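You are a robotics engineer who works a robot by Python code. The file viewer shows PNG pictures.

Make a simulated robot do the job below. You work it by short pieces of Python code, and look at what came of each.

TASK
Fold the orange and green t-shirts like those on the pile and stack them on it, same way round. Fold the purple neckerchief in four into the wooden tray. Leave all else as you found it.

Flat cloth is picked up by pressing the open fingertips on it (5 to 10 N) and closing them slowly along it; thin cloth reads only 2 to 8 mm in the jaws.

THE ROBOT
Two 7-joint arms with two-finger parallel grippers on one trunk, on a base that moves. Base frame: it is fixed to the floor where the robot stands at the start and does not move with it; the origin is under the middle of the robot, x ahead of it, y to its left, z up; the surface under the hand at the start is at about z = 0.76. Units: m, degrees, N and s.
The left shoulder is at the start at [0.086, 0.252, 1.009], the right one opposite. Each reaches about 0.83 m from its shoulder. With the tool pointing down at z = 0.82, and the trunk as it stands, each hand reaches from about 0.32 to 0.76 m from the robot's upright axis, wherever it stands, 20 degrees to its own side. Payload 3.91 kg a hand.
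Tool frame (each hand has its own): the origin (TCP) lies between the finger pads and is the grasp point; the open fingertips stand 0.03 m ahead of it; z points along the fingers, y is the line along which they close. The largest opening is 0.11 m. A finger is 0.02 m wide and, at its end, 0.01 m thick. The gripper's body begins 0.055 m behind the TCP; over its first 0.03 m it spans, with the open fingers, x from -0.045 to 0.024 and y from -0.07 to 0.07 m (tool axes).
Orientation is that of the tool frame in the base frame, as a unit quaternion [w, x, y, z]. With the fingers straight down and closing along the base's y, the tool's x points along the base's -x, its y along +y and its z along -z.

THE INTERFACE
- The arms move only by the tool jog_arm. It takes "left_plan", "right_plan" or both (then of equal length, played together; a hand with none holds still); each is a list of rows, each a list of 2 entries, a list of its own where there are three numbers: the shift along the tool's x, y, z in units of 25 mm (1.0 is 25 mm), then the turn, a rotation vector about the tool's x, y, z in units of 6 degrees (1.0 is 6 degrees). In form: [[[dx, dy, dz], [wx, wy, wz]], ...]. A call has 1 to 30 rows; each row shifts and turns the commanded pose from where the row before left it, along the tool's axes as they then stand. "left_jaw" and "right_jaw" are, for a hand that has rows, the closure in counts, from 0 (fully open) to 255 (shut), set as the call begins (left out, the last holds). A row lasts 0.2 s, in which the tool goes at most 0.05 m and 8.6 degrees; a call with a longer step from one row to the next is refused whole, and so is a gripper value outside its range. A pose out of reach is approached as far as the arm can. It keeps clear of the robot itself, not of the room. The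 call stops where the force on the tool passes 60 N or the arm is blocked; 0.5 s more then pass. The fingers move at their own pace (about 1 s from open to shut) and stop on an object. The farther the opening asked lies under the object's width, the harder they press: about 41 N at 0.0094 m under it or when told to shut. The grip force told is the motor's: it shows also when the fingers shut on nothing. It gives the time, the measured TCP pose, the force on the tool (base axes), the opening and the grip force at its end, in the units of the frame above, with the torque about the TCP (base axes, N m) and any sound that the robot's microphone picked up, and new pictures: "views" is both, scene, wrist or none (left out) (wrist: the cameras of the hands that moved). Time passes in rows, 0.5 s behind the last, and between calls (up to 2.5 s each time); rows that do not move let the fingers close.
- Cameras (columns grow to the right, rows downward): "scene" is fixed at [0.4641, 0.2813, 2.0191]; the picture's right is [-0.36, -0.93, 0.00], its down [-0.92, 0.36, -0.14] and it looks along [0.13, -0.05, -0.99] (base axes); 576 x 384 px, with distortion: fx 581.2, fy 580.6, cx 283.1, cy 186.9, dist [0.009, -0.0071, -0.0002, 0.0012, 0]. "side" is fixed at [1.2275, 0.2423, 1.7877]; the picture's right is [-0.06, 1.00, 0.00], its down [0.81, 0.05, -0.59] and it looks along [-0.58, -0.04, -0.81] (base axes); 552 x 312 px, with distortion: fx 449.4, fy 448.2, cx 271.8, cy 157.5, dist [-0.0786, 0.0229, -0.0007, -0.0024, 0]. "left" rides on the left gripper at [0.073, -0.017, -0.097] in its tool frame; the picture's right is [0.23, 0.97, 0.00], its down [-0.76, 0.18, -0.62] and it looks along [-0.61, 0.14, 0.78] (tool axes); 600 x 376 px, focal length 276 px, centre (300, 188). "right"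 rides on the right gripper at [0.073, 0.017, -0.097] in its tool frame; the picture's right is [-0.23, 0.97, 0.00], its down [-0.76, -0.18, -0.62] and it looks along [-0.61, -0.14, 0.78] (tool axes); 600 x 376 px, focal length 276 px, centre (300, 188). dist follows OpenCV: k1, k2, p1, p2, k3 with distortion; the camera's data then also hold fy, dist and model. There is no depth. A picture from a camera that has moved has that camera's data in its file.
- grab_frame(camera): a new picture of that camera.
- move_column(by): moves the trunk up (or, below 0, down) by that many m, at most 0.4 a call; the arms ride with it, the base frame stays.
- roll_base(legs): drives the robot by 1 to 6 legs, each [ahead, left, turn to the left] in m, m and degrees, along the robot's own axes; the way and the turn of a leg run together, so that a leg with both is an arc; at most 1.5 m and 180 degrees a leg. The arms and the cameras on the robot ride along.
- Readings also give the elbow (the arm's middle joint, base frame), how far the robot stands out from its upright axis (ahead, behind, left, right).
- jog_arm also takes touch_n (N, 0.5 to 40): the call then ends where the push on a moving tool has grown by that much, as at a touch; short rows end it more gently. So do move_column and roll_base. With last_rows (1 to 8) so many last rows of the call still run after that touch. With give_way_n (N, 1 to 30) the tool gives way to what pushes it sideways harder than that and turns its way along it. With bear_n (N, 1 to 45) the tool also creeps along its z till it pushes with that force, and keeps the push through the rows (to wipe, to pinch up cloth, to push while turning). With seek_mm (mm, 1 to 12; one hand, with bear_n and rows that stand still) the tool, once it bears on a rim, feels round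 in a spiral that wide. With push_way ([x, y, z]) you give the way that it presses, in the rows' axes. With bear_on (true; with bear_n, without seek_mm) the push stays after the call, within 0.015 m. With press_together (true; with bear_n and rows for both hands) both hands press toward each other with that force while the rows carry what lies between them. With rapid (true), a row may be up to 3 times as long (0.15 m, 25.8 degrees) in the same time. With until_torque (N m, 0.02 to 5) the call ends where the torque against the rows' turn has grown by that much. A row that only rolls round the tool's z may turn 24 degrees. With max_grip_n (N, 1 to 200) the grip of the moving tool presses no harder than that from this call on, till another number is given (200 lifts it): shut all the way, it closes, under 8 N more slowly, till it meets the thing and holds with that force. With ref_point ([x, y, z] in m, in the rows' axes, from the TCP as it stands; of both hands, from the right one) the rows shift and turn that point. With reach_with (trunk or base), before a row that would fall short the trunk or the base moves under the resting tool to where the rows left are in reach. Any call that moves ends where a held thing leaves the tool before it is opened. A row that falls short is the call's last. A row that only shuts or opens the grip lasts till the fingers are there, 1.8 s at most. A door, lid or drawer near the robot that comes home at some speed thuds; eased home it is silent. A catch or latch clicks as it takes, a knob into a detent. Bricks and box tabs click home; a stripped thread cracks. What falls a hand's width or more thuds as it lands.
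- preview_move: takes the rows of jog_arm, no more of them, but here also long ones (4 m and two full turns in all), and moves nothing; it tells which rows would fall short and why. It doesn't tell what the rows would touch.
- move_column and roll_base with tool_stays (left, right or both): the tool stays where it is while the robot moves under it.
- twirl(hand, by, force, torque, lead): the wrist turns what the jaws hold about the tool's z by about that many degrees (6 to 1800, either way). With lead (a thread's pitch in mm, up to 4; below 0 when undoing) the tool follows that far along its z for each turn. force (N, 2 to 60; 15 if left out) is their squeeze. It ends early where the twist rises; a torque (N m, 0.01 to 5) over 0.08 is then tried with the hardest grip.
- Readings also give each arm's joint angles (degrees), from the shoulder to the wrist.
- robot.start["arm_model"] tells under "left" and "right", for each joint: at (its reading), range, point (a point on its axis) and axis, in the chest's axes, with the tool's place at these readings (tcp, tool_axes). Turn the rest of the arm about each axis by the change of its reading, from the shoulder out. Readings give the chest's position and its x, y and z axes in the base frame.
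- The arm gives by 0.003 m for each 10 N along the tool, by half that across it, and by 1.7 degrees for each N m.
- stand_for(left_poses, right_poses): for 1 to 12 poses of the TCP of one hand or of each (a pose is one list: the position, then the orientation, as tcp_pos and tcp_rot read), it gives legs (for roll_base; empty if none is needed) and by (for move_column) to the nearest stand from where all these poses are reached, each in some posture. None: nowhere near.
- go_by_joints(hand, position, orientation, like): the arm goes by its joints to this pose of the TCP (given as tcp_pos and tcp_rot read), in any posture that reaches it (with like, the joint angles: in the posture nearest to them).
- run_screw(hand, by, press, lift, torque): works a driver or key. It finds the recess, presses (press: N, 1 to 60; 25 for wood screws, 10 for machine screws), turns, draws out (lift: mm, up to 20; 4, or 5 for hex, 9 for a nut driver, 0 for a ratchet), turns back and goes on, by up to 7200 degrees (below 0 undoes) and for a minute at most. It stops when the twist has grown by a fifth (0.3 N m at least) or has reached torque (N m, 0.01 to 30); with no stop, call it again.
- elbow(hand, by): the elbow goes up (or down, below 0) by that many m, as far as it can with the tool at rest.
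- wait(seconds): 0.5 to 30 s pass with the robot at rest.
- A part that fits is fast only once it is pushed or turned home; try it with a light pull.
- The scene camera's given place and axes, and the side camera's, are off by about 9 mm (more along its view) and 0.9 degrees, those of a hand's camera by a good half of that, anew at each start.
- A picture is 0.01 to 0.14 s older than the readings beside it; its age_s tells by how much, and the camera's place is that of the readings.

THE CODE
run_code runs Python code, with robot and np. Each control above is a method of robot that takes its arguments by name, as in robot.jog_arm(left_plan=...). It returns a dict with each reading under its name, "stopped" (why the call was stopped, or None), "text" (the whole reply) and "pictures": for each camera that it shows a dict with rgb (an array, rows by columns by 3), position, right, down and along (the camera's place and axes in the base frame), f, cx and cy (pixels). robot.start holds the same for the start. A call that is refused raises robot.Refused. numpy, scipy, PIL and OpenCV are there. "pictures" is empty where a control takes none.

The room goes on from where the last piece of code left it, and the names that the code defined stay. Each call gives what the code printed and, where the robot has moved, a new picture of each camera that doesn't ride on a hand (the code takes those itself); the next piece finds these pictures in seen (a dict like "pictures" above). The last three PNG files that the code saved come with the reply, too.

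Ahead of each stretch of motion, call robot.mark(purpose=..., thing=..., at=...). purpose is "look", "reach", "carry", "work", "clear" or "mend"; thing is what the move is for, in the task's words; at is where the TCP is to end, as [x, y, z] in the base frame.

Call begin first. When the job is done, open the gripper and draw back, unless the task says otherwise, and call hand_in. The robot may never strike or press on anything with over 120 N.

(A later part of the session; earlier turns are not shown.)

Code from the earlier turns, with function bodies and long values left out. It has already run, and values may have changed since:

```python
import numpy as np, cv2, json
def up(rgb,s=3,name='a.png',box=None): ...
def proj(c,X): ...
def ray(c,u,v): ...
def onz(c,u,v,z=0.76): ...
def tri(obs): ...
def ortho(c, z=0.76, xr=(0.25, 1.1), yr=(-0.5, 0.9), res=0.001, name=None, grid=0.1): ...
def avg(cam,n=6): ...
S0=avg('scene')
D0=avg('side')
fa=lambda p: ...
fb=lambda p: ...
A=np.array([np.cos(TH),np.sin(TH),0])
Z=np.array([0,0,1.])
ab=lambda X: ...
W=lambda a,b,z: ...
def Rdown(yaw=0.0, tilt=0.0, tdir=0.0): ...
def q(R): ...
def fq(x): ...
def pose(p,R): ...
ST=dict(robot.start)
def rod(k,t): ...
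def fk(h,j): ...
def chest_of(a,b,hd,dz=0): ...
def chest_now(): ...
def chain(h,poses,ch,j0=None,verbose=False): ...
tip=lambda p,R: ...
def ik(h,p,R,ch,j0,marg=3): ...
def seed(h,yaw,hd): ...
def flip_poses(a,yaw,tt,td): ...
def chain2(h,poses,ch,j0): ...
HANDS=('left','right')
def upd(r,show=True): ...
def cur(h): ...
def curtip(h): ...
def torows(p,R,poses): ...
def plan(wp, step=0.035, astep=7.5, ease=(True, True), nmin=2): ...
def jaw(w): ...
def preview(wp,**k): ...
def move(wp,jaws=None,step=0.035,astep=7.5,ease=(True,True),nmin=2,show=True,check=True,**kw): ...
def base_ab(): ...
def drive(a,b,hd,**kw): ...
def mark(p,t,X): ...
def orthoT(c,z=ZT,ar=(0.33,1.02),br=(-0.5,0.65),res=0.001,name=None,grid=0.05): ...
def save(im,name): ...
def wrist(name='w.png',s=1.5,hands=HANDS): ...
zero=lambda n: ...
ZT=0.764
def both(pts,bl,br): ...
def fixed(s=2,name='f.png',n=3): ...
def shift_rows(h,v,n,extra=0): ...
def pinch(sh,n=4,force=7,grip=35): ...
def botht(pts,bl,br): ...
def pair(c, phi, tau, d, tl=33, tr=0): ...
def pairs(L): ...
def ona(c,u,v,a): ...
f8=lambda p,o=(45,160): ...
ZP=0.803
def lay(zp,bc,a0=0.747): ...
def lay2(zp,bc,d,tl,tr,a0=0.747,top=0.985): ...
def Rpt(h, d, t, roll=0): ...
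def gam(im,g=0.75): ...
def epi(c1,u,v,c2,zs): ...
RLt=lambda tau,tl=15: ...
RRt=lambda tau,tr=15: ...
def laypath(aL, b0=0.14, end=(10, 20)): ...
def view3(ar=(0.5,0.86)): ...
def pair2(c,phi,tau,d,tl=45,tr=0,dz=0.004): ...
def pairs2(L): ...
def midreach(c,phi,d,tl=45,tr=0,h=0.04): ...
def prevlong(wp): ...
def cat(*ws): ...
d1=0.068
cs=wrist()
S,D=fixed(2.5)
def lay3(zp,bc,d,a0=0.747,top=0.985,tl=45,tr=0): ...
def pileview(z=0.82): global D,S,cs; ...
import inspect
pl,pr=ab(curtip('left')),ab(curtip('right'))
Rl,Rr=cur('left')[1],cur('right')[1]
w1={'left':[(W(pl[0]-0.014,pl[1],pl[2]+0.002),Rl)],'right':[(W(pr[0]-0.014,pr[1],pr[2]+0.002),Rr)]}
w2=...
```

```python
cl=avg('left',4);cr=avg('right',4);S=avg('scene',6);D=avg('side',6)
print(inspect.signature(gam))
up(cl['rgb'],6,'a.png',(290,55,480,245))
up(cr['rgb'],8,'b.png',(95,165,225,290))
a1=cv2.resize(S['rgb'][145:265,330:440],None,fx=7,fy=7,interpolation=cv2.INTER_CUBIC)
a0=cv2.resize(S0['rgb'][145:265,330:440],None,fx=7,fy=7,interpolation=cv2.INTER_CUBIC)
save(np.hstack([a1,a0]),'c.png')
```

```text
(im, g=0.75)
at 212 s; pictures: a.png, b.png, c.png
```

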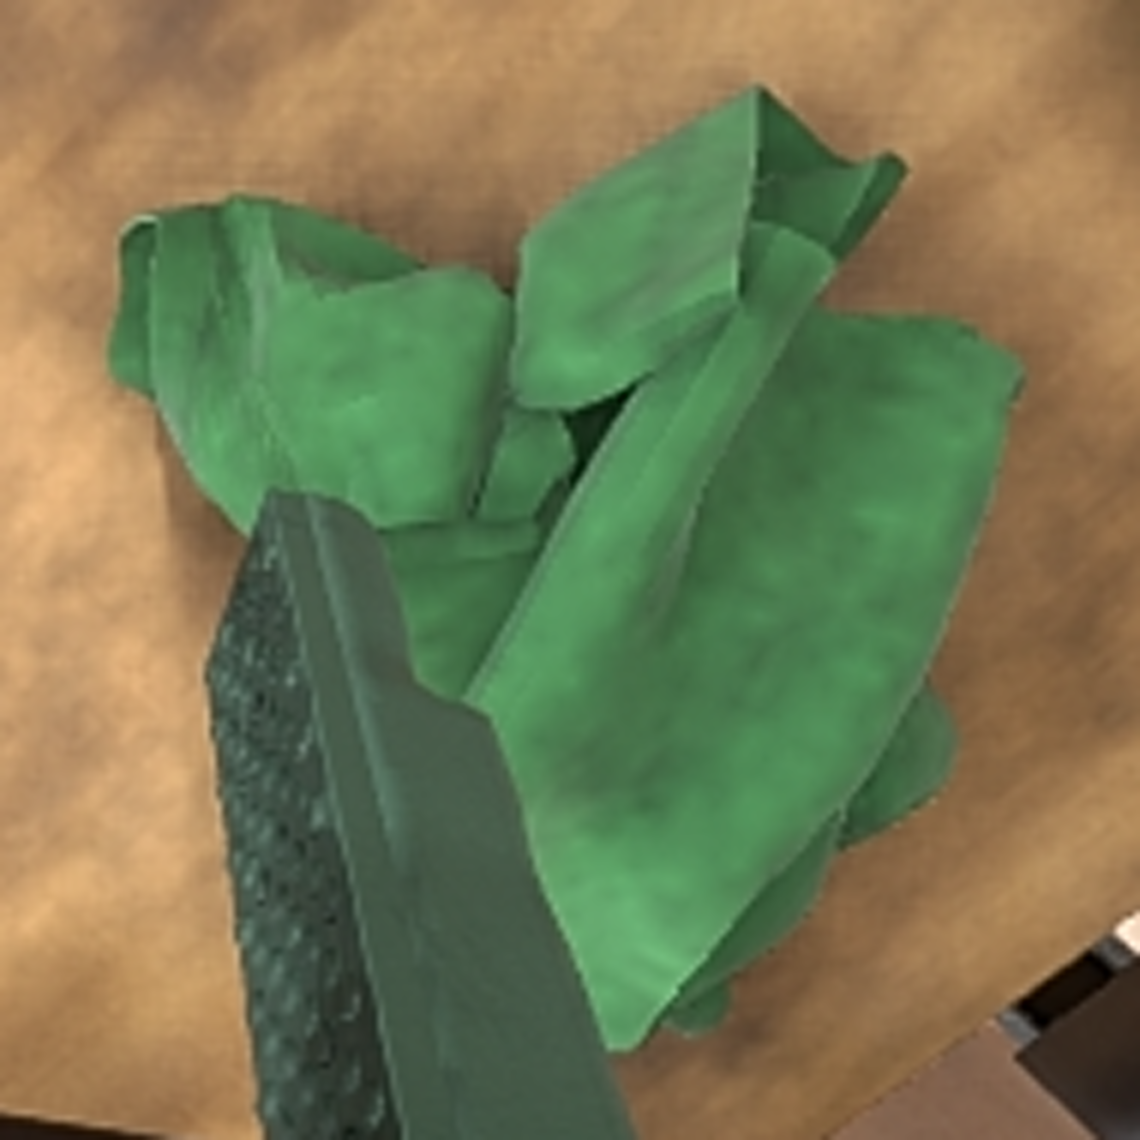

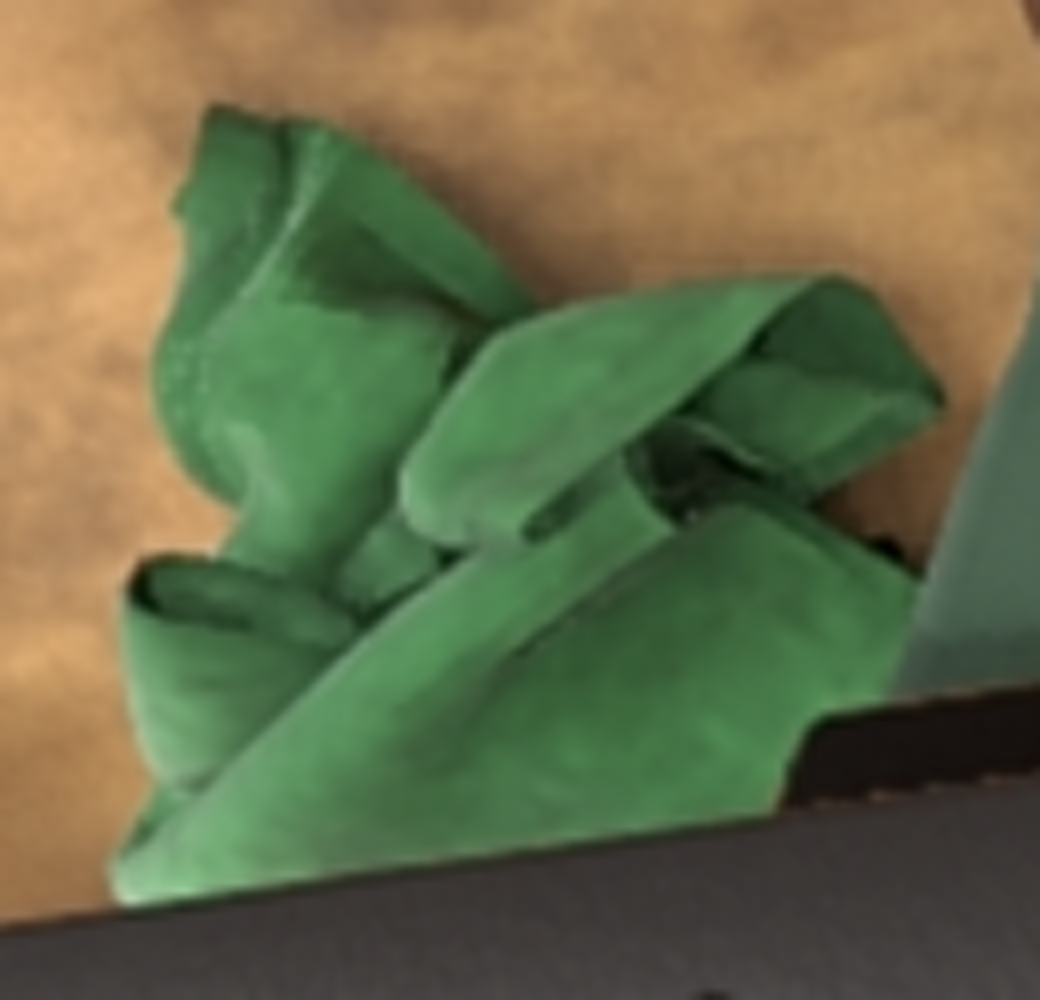

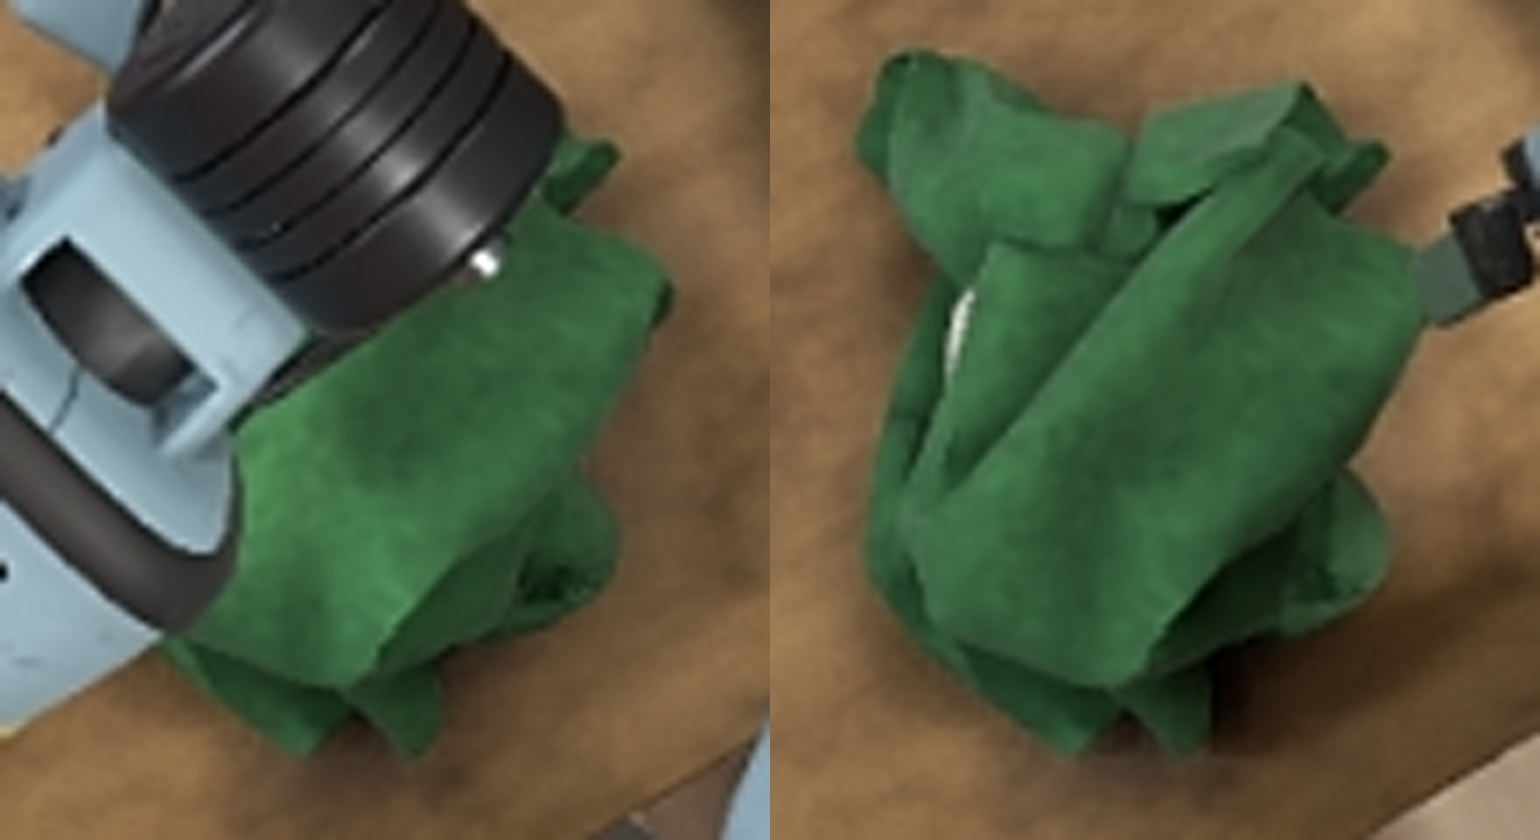

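```python
Lp=lambda x,y:(cl,290+(x+.5)/6-.5,55+(y+.5)/6-.5)
Rp=lambda x,y:(cr,95+(x+.5)/8-.5,165+(y+.5)/8-.5)
Sp=lambda x,y:(S0,330+(x-770+.5)/7-.5,145+(y+.5)/7-.5)
P={}
for n,o in dict(c1=[Lp(760,88),Rp(832,275),Sp(1303,82)],c2=[Lp(905,165),Rp(945,402),Sp(1388,152)],c3=[Lp(738,292),Rp(528,520)],c4=[Lp(520,392),Rp(410,510),Sp(1130,195)],c5=[Lp(520,245),Rp(490,340),Sp(1140,120)],
   col1=[Lp(135,222),Rp(215,108),Sp(895,55)],col2=[Lp(235,197),Rp(320,125)],col3=[Lp(112,375),Rp(172,208),Sp(858,145)],t1=[Lp(1022,372),Sp(1440,290)],t2=[Lp(625,1048),Sp(1115,685)],t3=[Lp(830,262),Rp(672,530),Sp(1325,150)]).items():
    X,e=tri(o);P[n]=X;print(n,ab(X).round(3),np.round(e,4))
up(D['rgb'],10,'a.png',(170,125,260,210))
up(D0['rgb'],10,'b.png',(170,125,260,210))
```

```text
c1 [ 0.578 -0.148  0.762] [0.0037 0.0017 0.003 ]
c2 [ 0.546 -0.158  0.764] [0.0037 0.0014 0.0032]
c3 [ 0.564 -0.106  0.818] [0.0004 0.0004]
c4 [ 0.573 -0.072  0.805] [0.005  0.0029 0.0032]
c5 [ 0.593 -0.091  0.787] [0.0037 0.0007 0.0032]
col1 [ 0.652 -0.041  0.764] [0.0046 0.0009 0.004 ]
col2 [ 0.641 -0.055  0.757] [0.0007 0.0007]
col3 [ 0.634 -0.015  0.762] [0.0053 0.0028 0.0053]
t1 [ 0.501 -0.147  0.773] [0.0026 0.0026]
t2 [0.449 0.007 0.801] [0.002 0.002]
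t3 [ 0.554 -0.127  0.812] [0.005  0.0021 0.0042]
at 212 s; pictures: a.png, b.png
```

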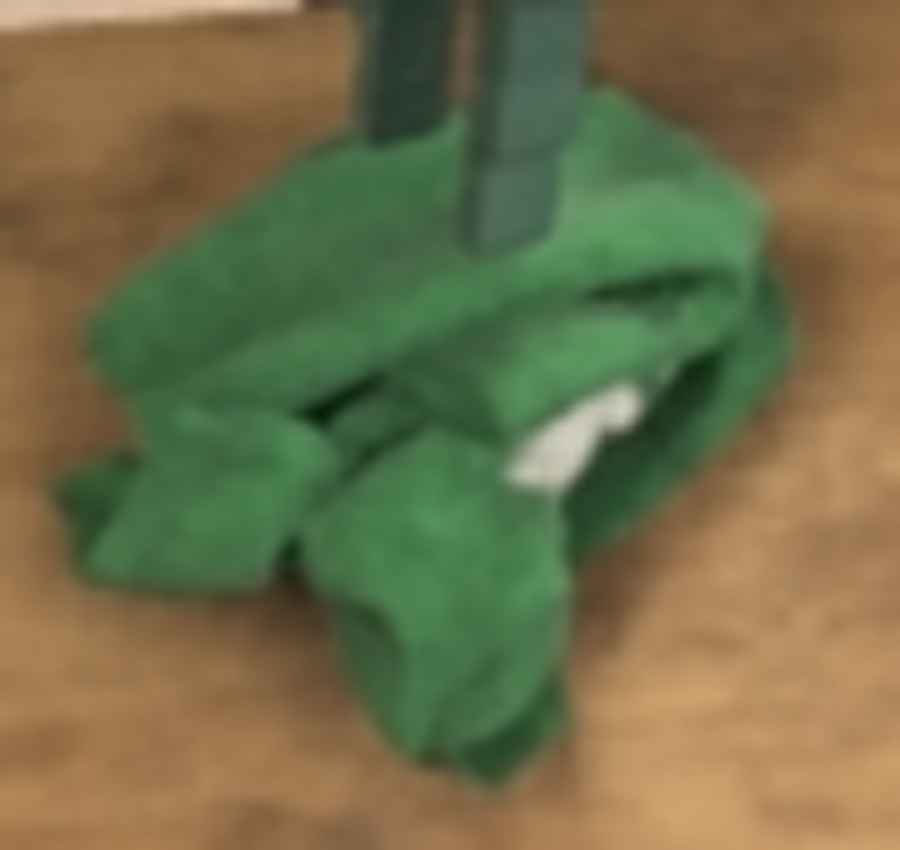

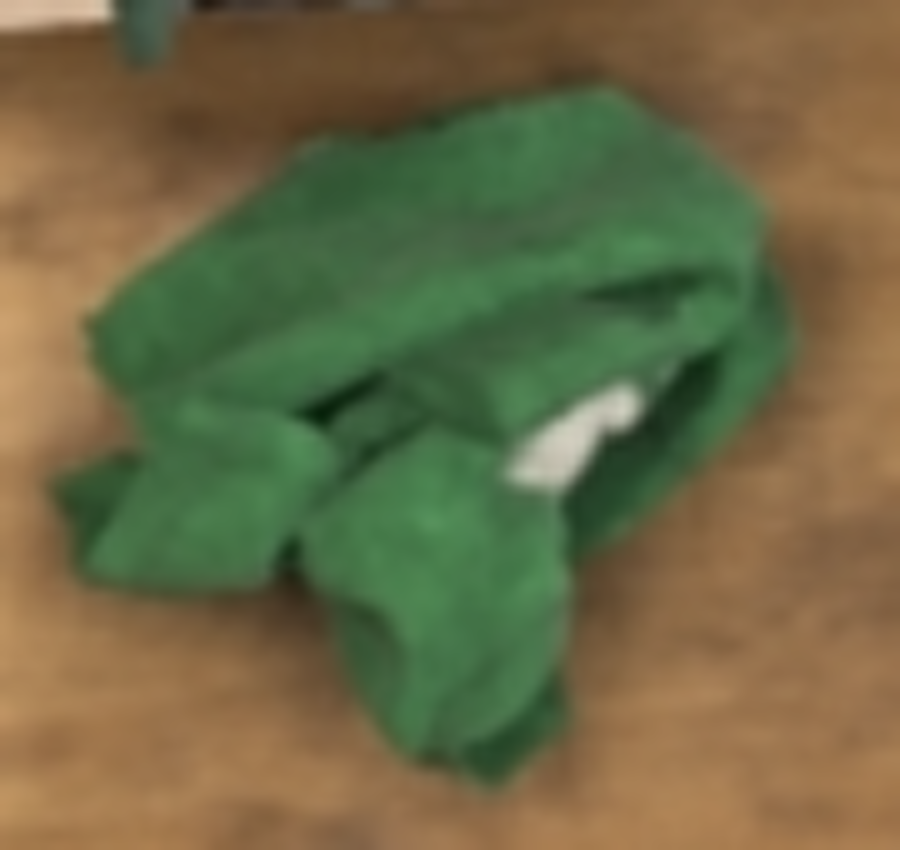

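```python
w={'right':[(W(0.575,-0.23,0.92),Rdown(-225,8,60)),(W(0.552,-0.165,0.845),Rdown(-245,10,110))]}
prevlong(w)
mark('reach','green t-shirt',W(0.552,-0.155,ZT))
move(w,jaws={'right':0.045})
cr2=avg('right',4);up(cr2['rgb'],3,'w.png')
```

```text
every row is in reach
t=214.5 stopped=None
 left tip(ab) [ 0.6281 -0.0199  0.998 ] w 0.0359 g 0 F(ab) [-0.3  0.5  0.2] j [134  46 -62 119 -82 102  15]
 right tip(ab) [ 0.5511 -0.1658  0.8455] w 0.0452 g 0 F(ab) [-0.3  0.1  0.4] j [134  17 -90 112 -78  80 160]
  right joints allow a turn about the tool's z of: [10.0, -330.0]
  stops so far: 1
at 214 s; pictures: scene, side, w.png
```

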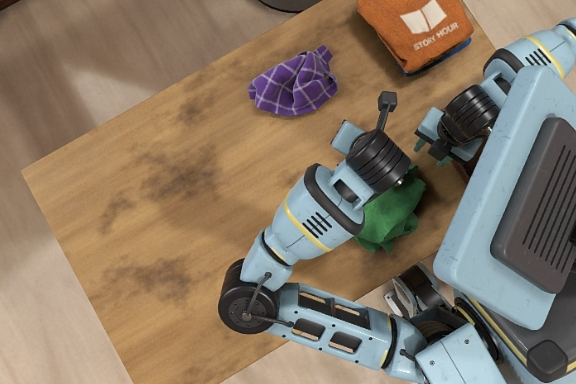

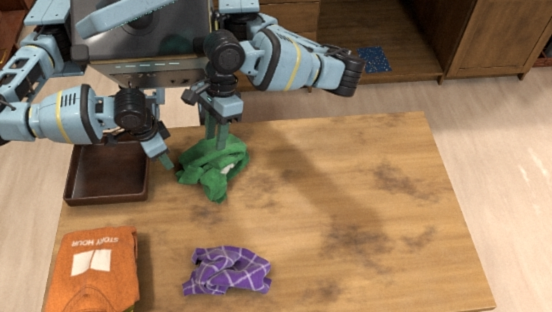

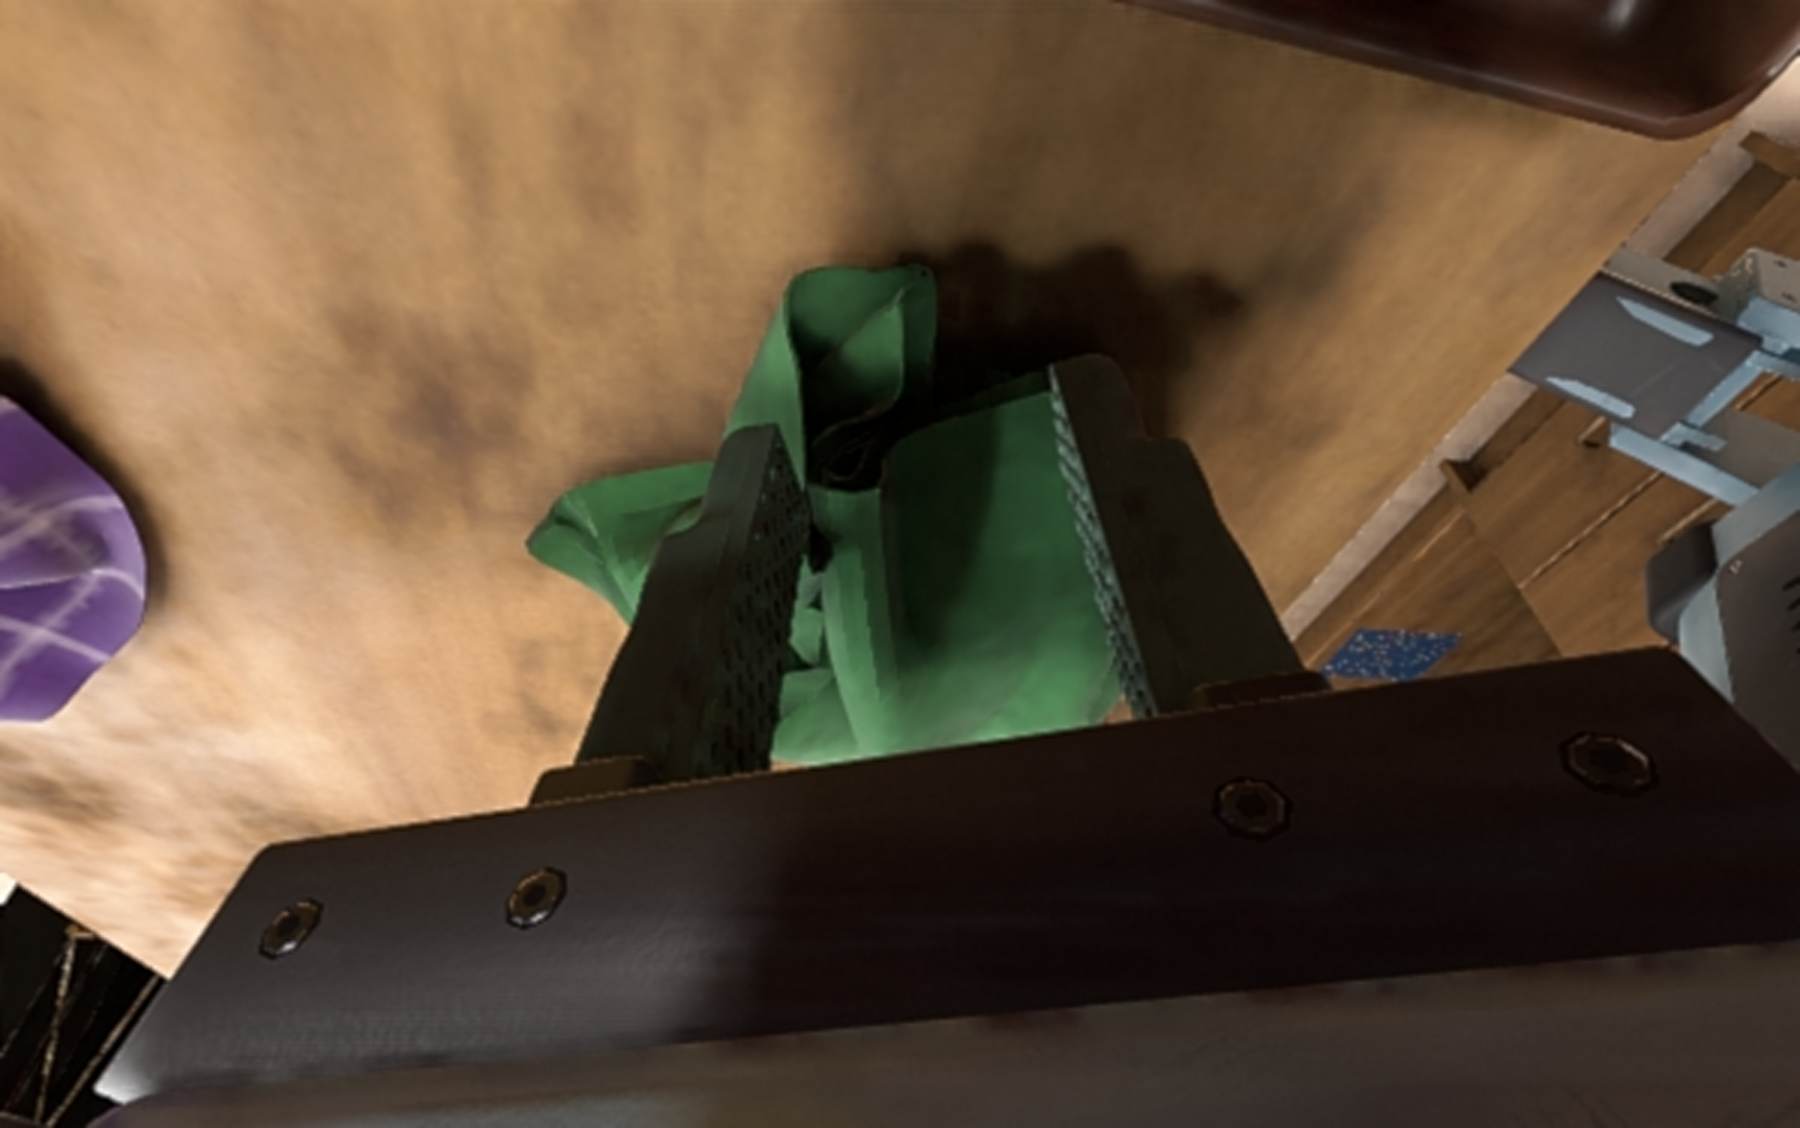

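```python
cr2=avg('right',10);up(gam(cr2['rgb'],0.55),11,'a.png',(235,78,345,185))
cl2=avg('left',6);up(gam(cl2['rgb'],0.7),12,'b.png',(365,60,455,135))
```

```text
at 214 s; pictures: a.png, b.png
```

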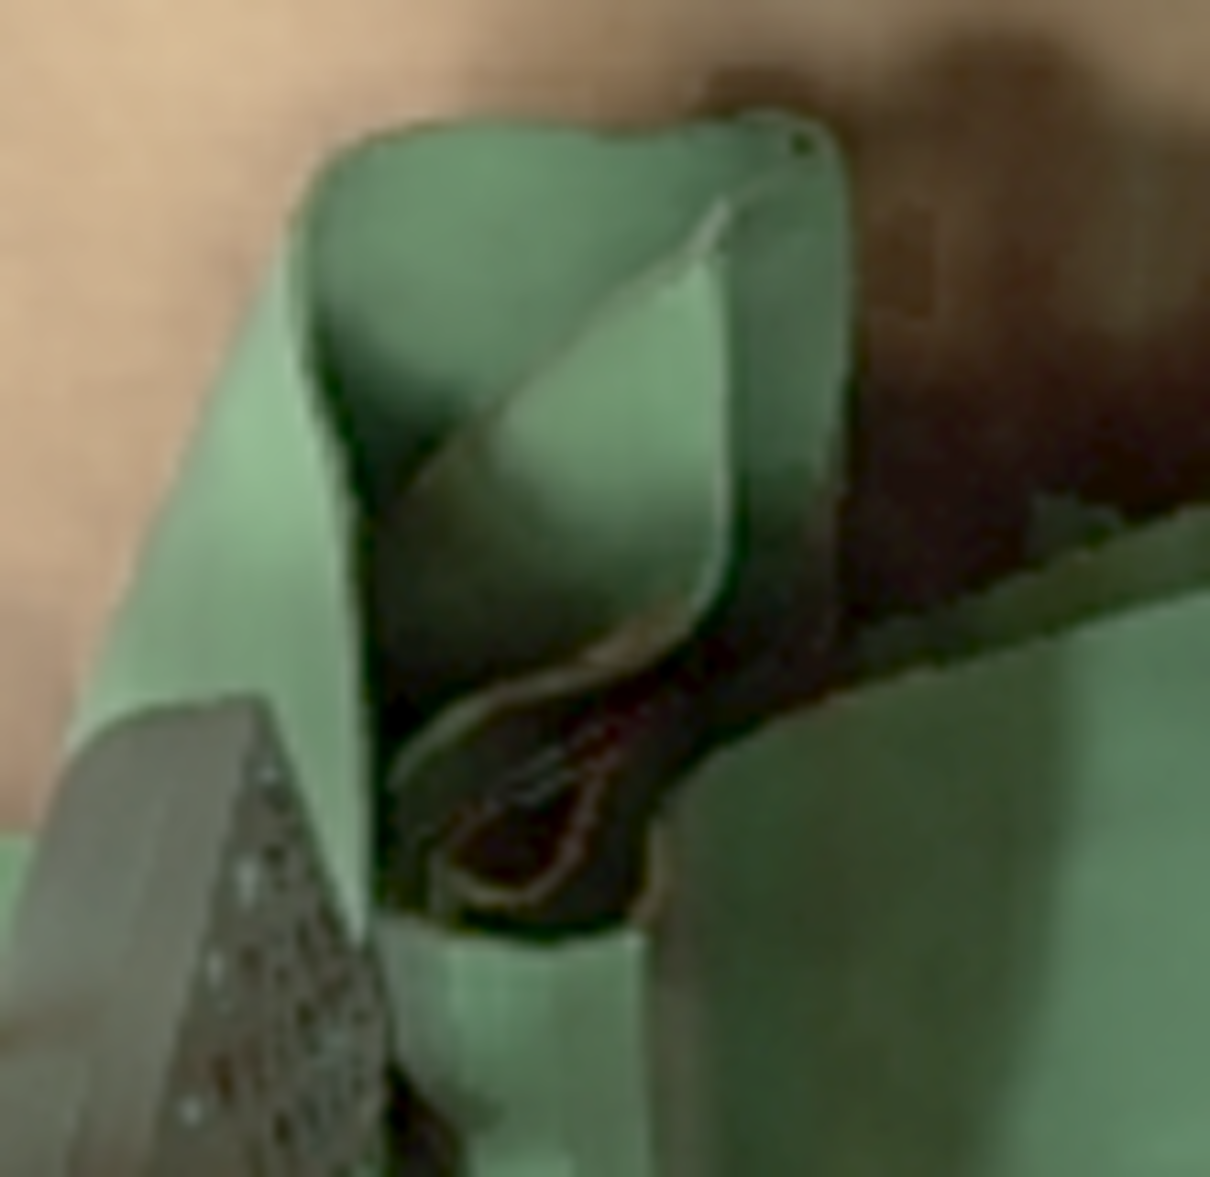

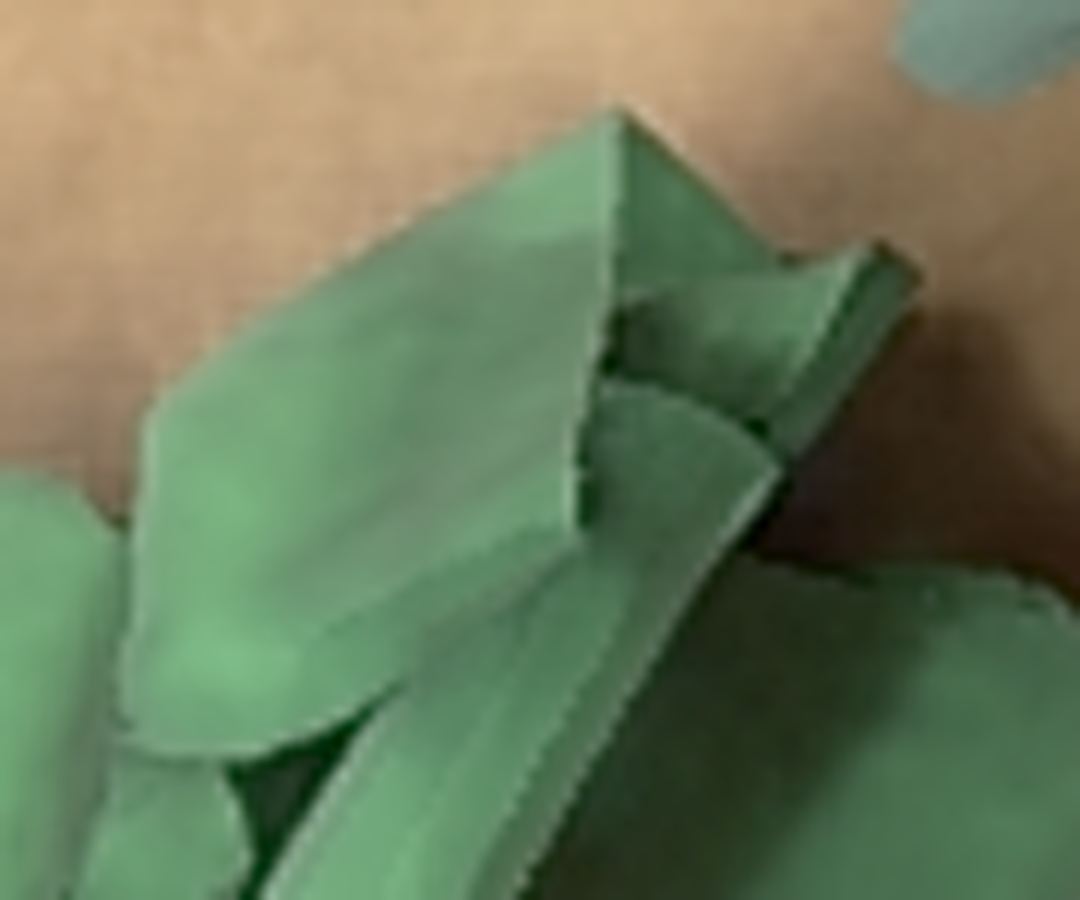

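```python
R2=lambda x,y:(cr2,235+(x+.5)/11-.5,78+(y+.5)/11-.5)
L2=lambda x,y:(cl2,365+(x+.5)/12-.5,60+(y+.5)/12-.5)
for n,o in dict(c1=[L2(620,108),R2(320,175),Rp(832,275)],c2=[L2(920,280),R2(840,150),Rp(945,402)],c3=[L2(580,540),Rp(528,520)],c3b=[L2(580,540),R2(372,935)],
  t3=[L2(782,470),R2(640,930),Rp(672,530)],t4=[L2(600,385),R2(375,912),Rp(625,450)],t4b=[L2(640,385),Rp(625,450)]).items():
    X,e=tri(o);P[n]=X;print(n,ab(X).round(3),np.round(e,4))
for n in ('c3','c4','c5','t3','t4'):
    print(n,(np.array(proj(cr2,P[n])).ravel()-[235,78])*11)
up(gam(cr2['rgb'],0.6),8,'a.png',(215,120,345,260))
```

```text
c1 [ 0.576 -0.145  0.759] [0.0044 0.004  0.0006]
c2 [ 0.542 -0.155  0.761] [0.0039 0.0054 0.0016]
c3 [ 0.563 -0.106  0.818] [0.0002 0.0002]
c3b [ 0.561 -0.109  0.8  ] [0.0016 0.0016]
t3 [ 0.55  -0.124  0.809] [0.0034 0.0042 0.001 ]
t4 [ 0.566 -0.118  0.804] [0.0034 0.004  0.0014]
t4b [ 0.567 -0.12   0.804] [0.0002 0.0002]
c3 [ 333.67632682 1145.86894317]
c4 [ 173.48381156 1305.49872568]
c5 [-49.62953016 933.36039584]
t3 [577.96567185 896.15194129]
t4 [323.82981125 870.24497192]
at 214 s; pictures: a.png
```

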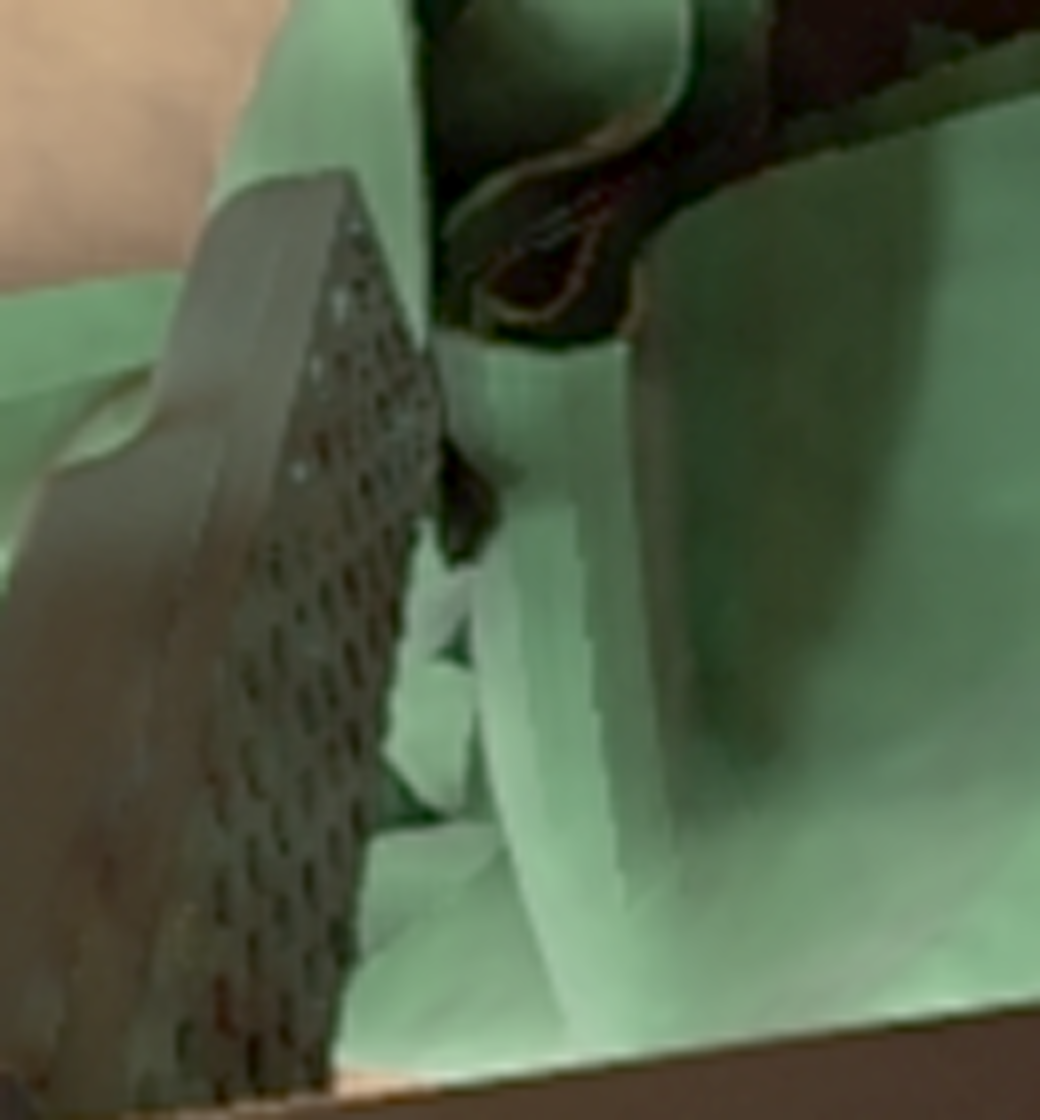

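```python
for n,(x,y) in dict(c1=(320,175),mid=(600,130),c2=(835,135),e=(830,650)).items():
    c,u,v=R2(x,y);P[n]=onz(c,u,v,0.765);print(n,ab(P[n]).round(4))
u=P['c1']-P['c2'];u/=np.linalg.norm(u);v=np.cross(Z,u)
print(ab(u),ab(v))
C=P['c2']+0.010*u+0.012*v;print(ab(C))
Rg=Rdown(-247,12,110)
print('closing',ab(Rg.apply([0,1,0])))
w={'right':[(C+0.03*Z-0.007*v,Rg),(C+0.006*Z,Rg)]}
prevlong(w)
```

```text
c1 [ 0.5724 -0.1471  0.765 ]
mid [ 0.5541 -0.1541  0.765 ]
c2 [ 0.5382 -0.1568  0.765 ]
e [ 0.5282 -0.1139  0.765 ]
[0.96168753 0.27414793 0.        ] [-0.27414793  0.96168753  0.        ]
[ 0.54456205 -0.14255153  0.765     ]
closing [-0.92089601 -0.38965643 -0.01088126]
every row is in reach
at 214 s; pictures: scene, side
```

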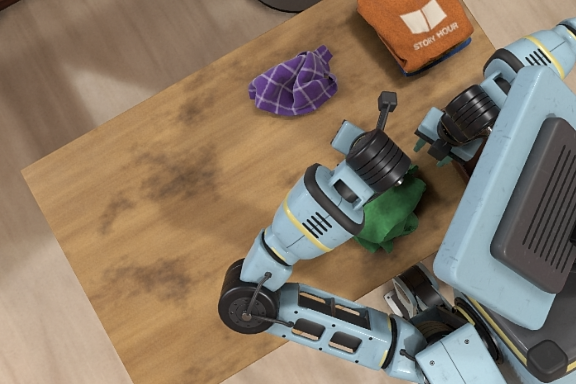

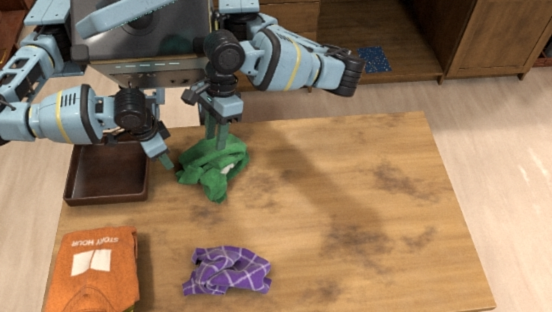

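```python
move(w,jaws={'right':0.03},step=0.02,show=False)
pinch({'right':0*A},force=6)
cr3=avg('right',4);up(gam(cr3['rgb'],0.6),3,'w.png')
```

```text
press [(array([ 0.5442, -0.1416,  0.7652]), 0.6)]
t=219.4 stopped=None
 left tip(ab) [ 0.6278 -0.0199  0.9982] w 0.0359 g 0 F(ab) [-0.3  0.4  0.2] j [134  46 -62 119 -82 102  15]
 right tip(ab) [ 0.5442 -0.1409  0.7643] w 0.0026 g 41 F(ab) [-0.7 -1.2  7.7] j [127  13 -97 111 -88  72 164]
  left_mean force: [-0.33, 0.23, 0.25]
  right_mean force: [-0.11, -0.82, 5.94]
  right joints allow a turn about the tool's z of: [10.0, -330.0]
  stops so far: 1
at 219 s; pictures: scene, side, w.png
```

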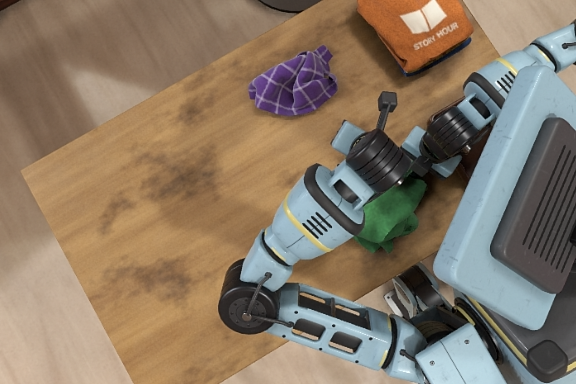

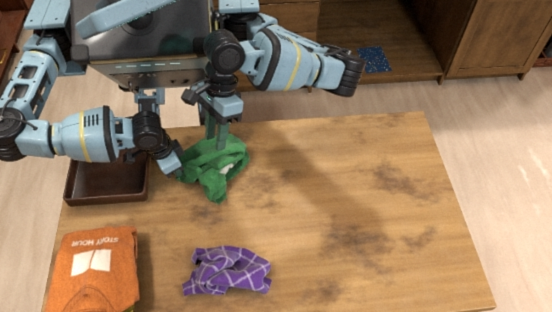

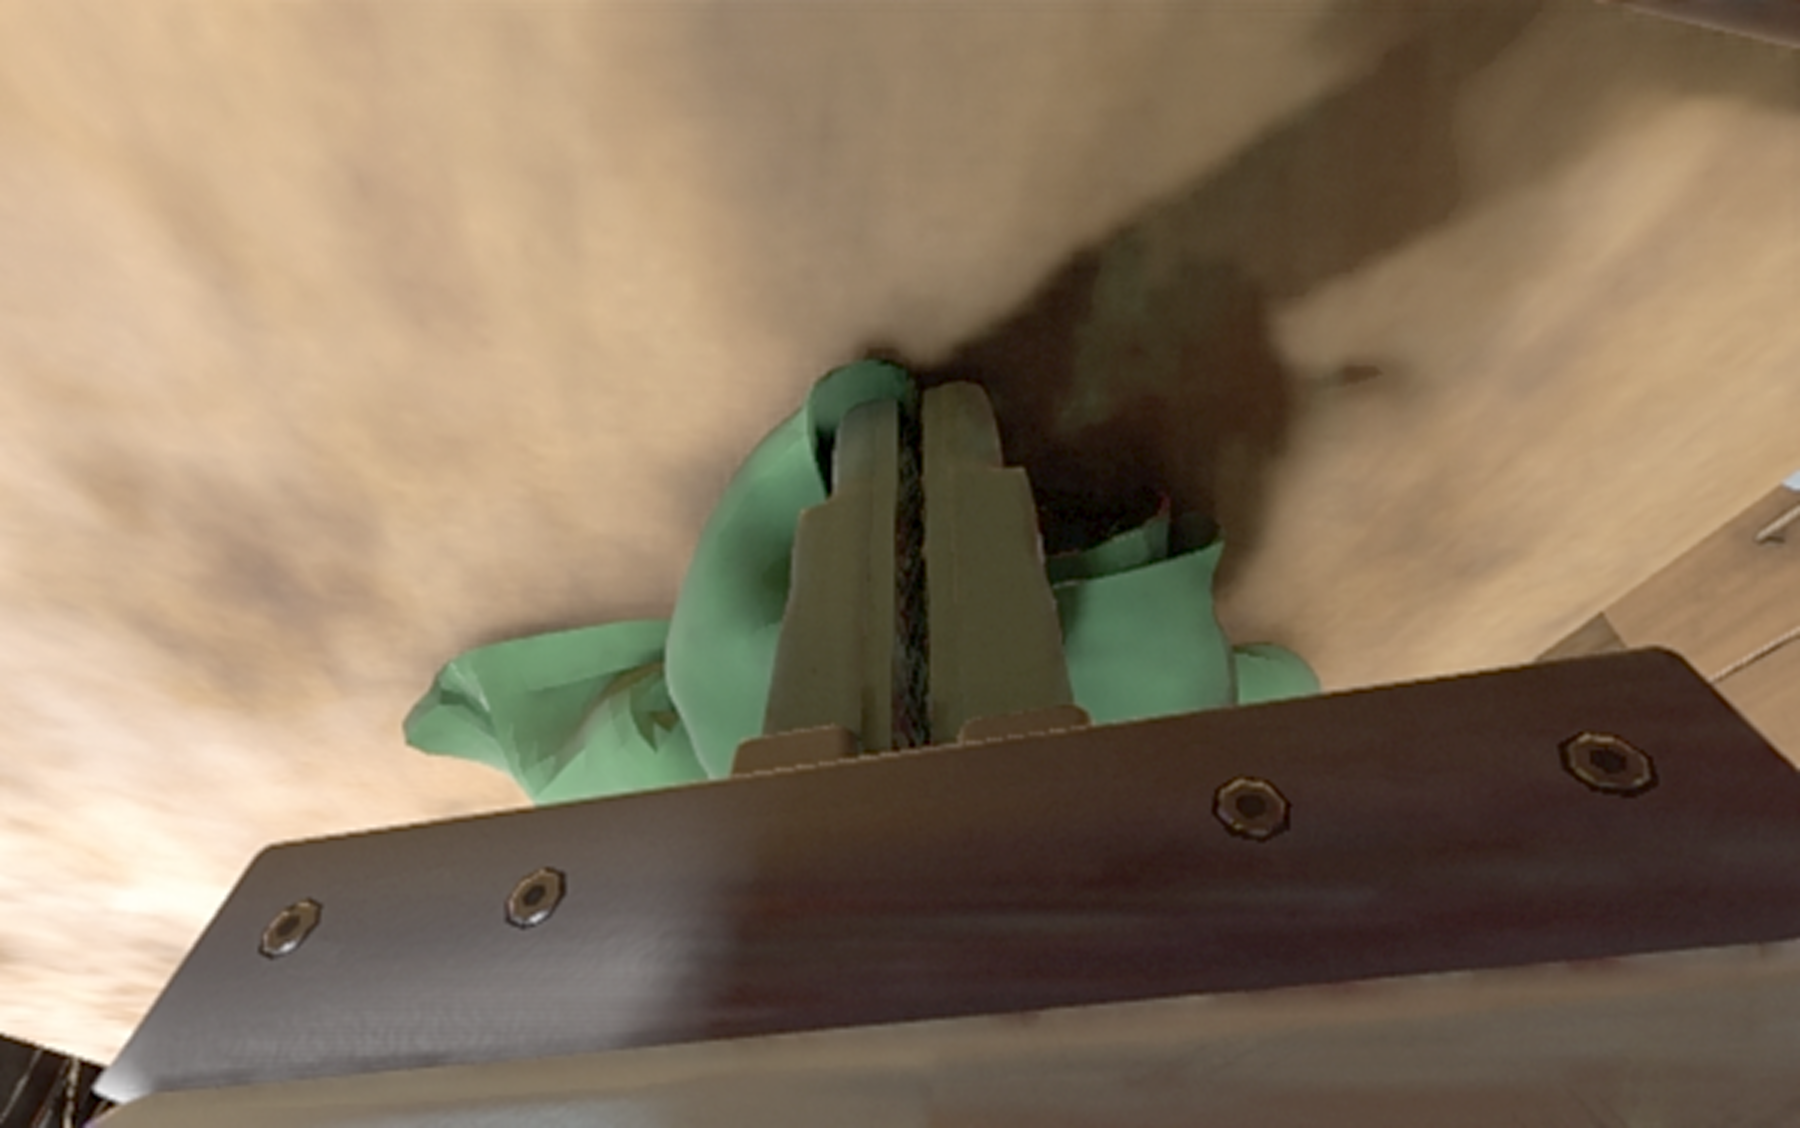

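```python
w={'right':[(W(0.555,-0.135,0.88),Rdown(-225,10,90)),(W(0.60,-0.125,1.10),Rdown(-150,28,20)),(W(0.66,-0.14,1.32),RRt(60,15))],
   'left':[(W(0.60,0.10,1.04),Rdown(120,35,-40)),(W(0.57,0.17,1.10),Rpt('left',-55,62)),(W(0.55,0.16,1.17),Rpt('left',-65,85))]}
prevlong(w)
mark('carry','green t-shirt',W(0.66,-0.14,1.32))
move(w)
cs=wrist();S,D=fixed(2.5)
```

```text
right hand would fall short: row 2, 3 (row 2: the arm would meet the robot's body; short by 0.11 m and 40.0 degrees; another posture of the arm reaches the last pose; with reach_with the robot looks for a place from which the rows are in reach)
Traceback (most recent call last):
  File "code71", line 5, in <module>
    move(w)
    ~~~~^^^
  File "code9", line 54, in move
    if 'would fall short' in t: raise RuntimeError('NOT MOVED (part %d): '%(i//m)+t)
                                ^^^^^^^^^^^^^^^^^^^^^^^^^^^^^^^^^^^^^^^^^^^^^^^^^^^^
RuntimeError: NOT MOVED (part 0): right hand would fall short: row 10, 11, 12, 13, 14, 15, 16, 17, 18, 19, 20, 21, 22, 23, 24, 25, 26 (row 10: the arm would meet the robot's body; short by 0.01 m and 4.0 degrees; another posture of the arm reaches the last pose; with reach_with the robot looks for a place from which the rows are in reach)
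at 219 s; pictures: scene, side
```

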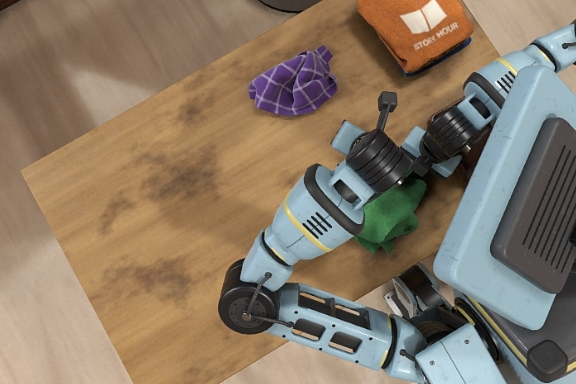

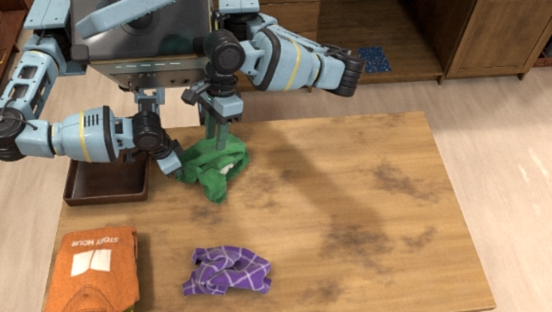

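```python
w={'right':[(W(0.565,-0.135,0.88),Rdown(-225,14,80)),(W(0.63,-0.125,1.02),Rdown(-170,35,50)),(W(0.675,-0.12,1.14),Rpt('right',45,60))],
   'left':[(W(0.60,0.10,1.03),Rdown(120,35,-40)),(W(0.58,0.17,1.08),Rpt('left',-55,60)),(W(0.57,0.17,1.13),Rpt('left',-60,80))]}
preview(w)
```

```text
rows 19 right hand would fall short: row 13, 14, 15, 16, 17, 18, 19 (row 13: the arm would meet the robot's body; short by 0.006 m and 2.0 degrees; the last pose is in reach with the trunk moved by 0.05 m; with reach_with the robot looks for a place from which the rows are in reach)
at 219 s; pictures: scene, side
```

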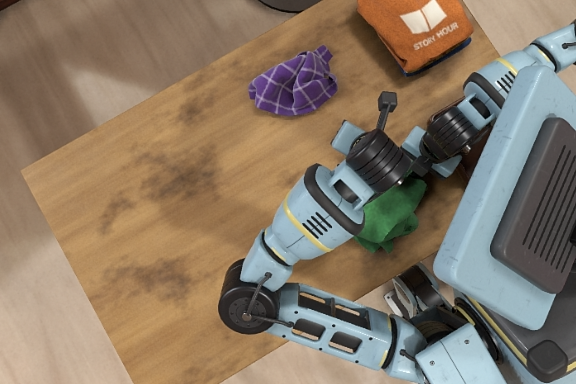

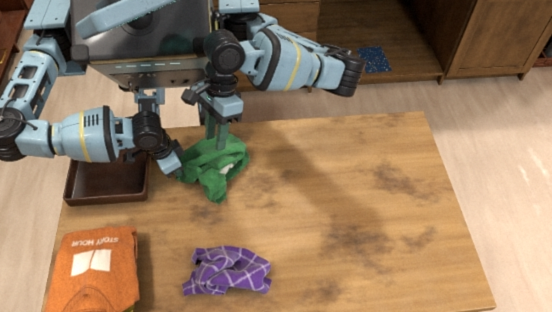

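```python
for r in ([(W(0.565,-0.135,0.88),Rdown(-225,14,80)),(W(0.64,-0.125,1.0),Rdown(-180,35,70)),(W(0.68,-0.12,1.12),Rpt('right',65,65))],
          [(W(0.565,-0.135,0.88),Rdown(-225,14,80)),(W(0.64,-0.13,0.98),Rdown(-180,28,60)),(W(0.68,-0.13,1.06),Rpt('right',55,48))],
          [(W(0.565,-0.135,0.88),Rdown(-225,14,80)),(W(0.64,-0.125,1.0),Rdown(-180,40,70)),(W(0.68,-0.11,1.2),Rpt('right',70,80))]):
    w['right']=r;preview(w)
```

```text
rows 22 every row is in reach
rows 20 every row is in reach
rows 23 every row is in reach
at 219 s; pictures: scene, side
```

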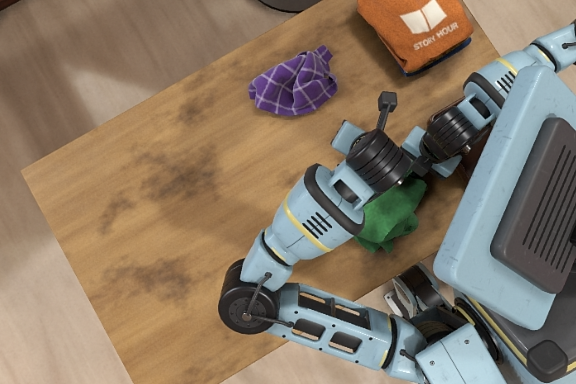

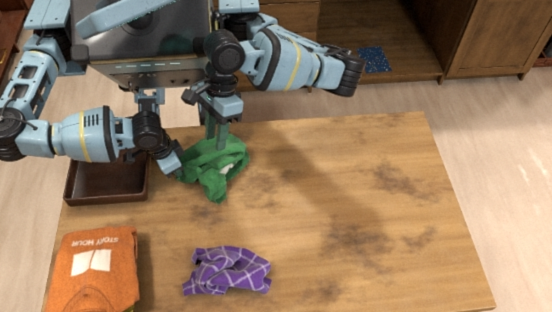

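```python
w['right']=[(W(0.565,-0.135,0.88),Rdown(-225,14,80)),(W(0.64,-0.125,1.0),Rdown(-180,40,70)),(W(0.68,-0.11,1.21),Rpt('right',70,80))]
mark('carry','green t-shirt',W(0.68,-0.11,1.21))
move(w)
cs=wrist();S,D=fixed(2.5)
```

```text
t=224.4 stopped=None
 left tip(ab) [0.5706 0.17   1.1298] w 0.0359 g 0 F(ab) [-0.8  0.4 -0.9] j [126 104 -61 114 -20  58 -50]
 right tip(ab) [ 0.6802 -0.1097  1.2078] w 0.0024 g 41 F(ab) [-0.2  0.3 -0.3] j [136  26 -60 101 -91  43  16]
  left joints allow a turn about the tool's z of: [130.0, -280.0]
  right joints allow a turn about the tool's z of: [150.0, -60.0]
  stops so far: 1
at 225 s; pictures: scene, side, w.png, fs.png, fd.png
```

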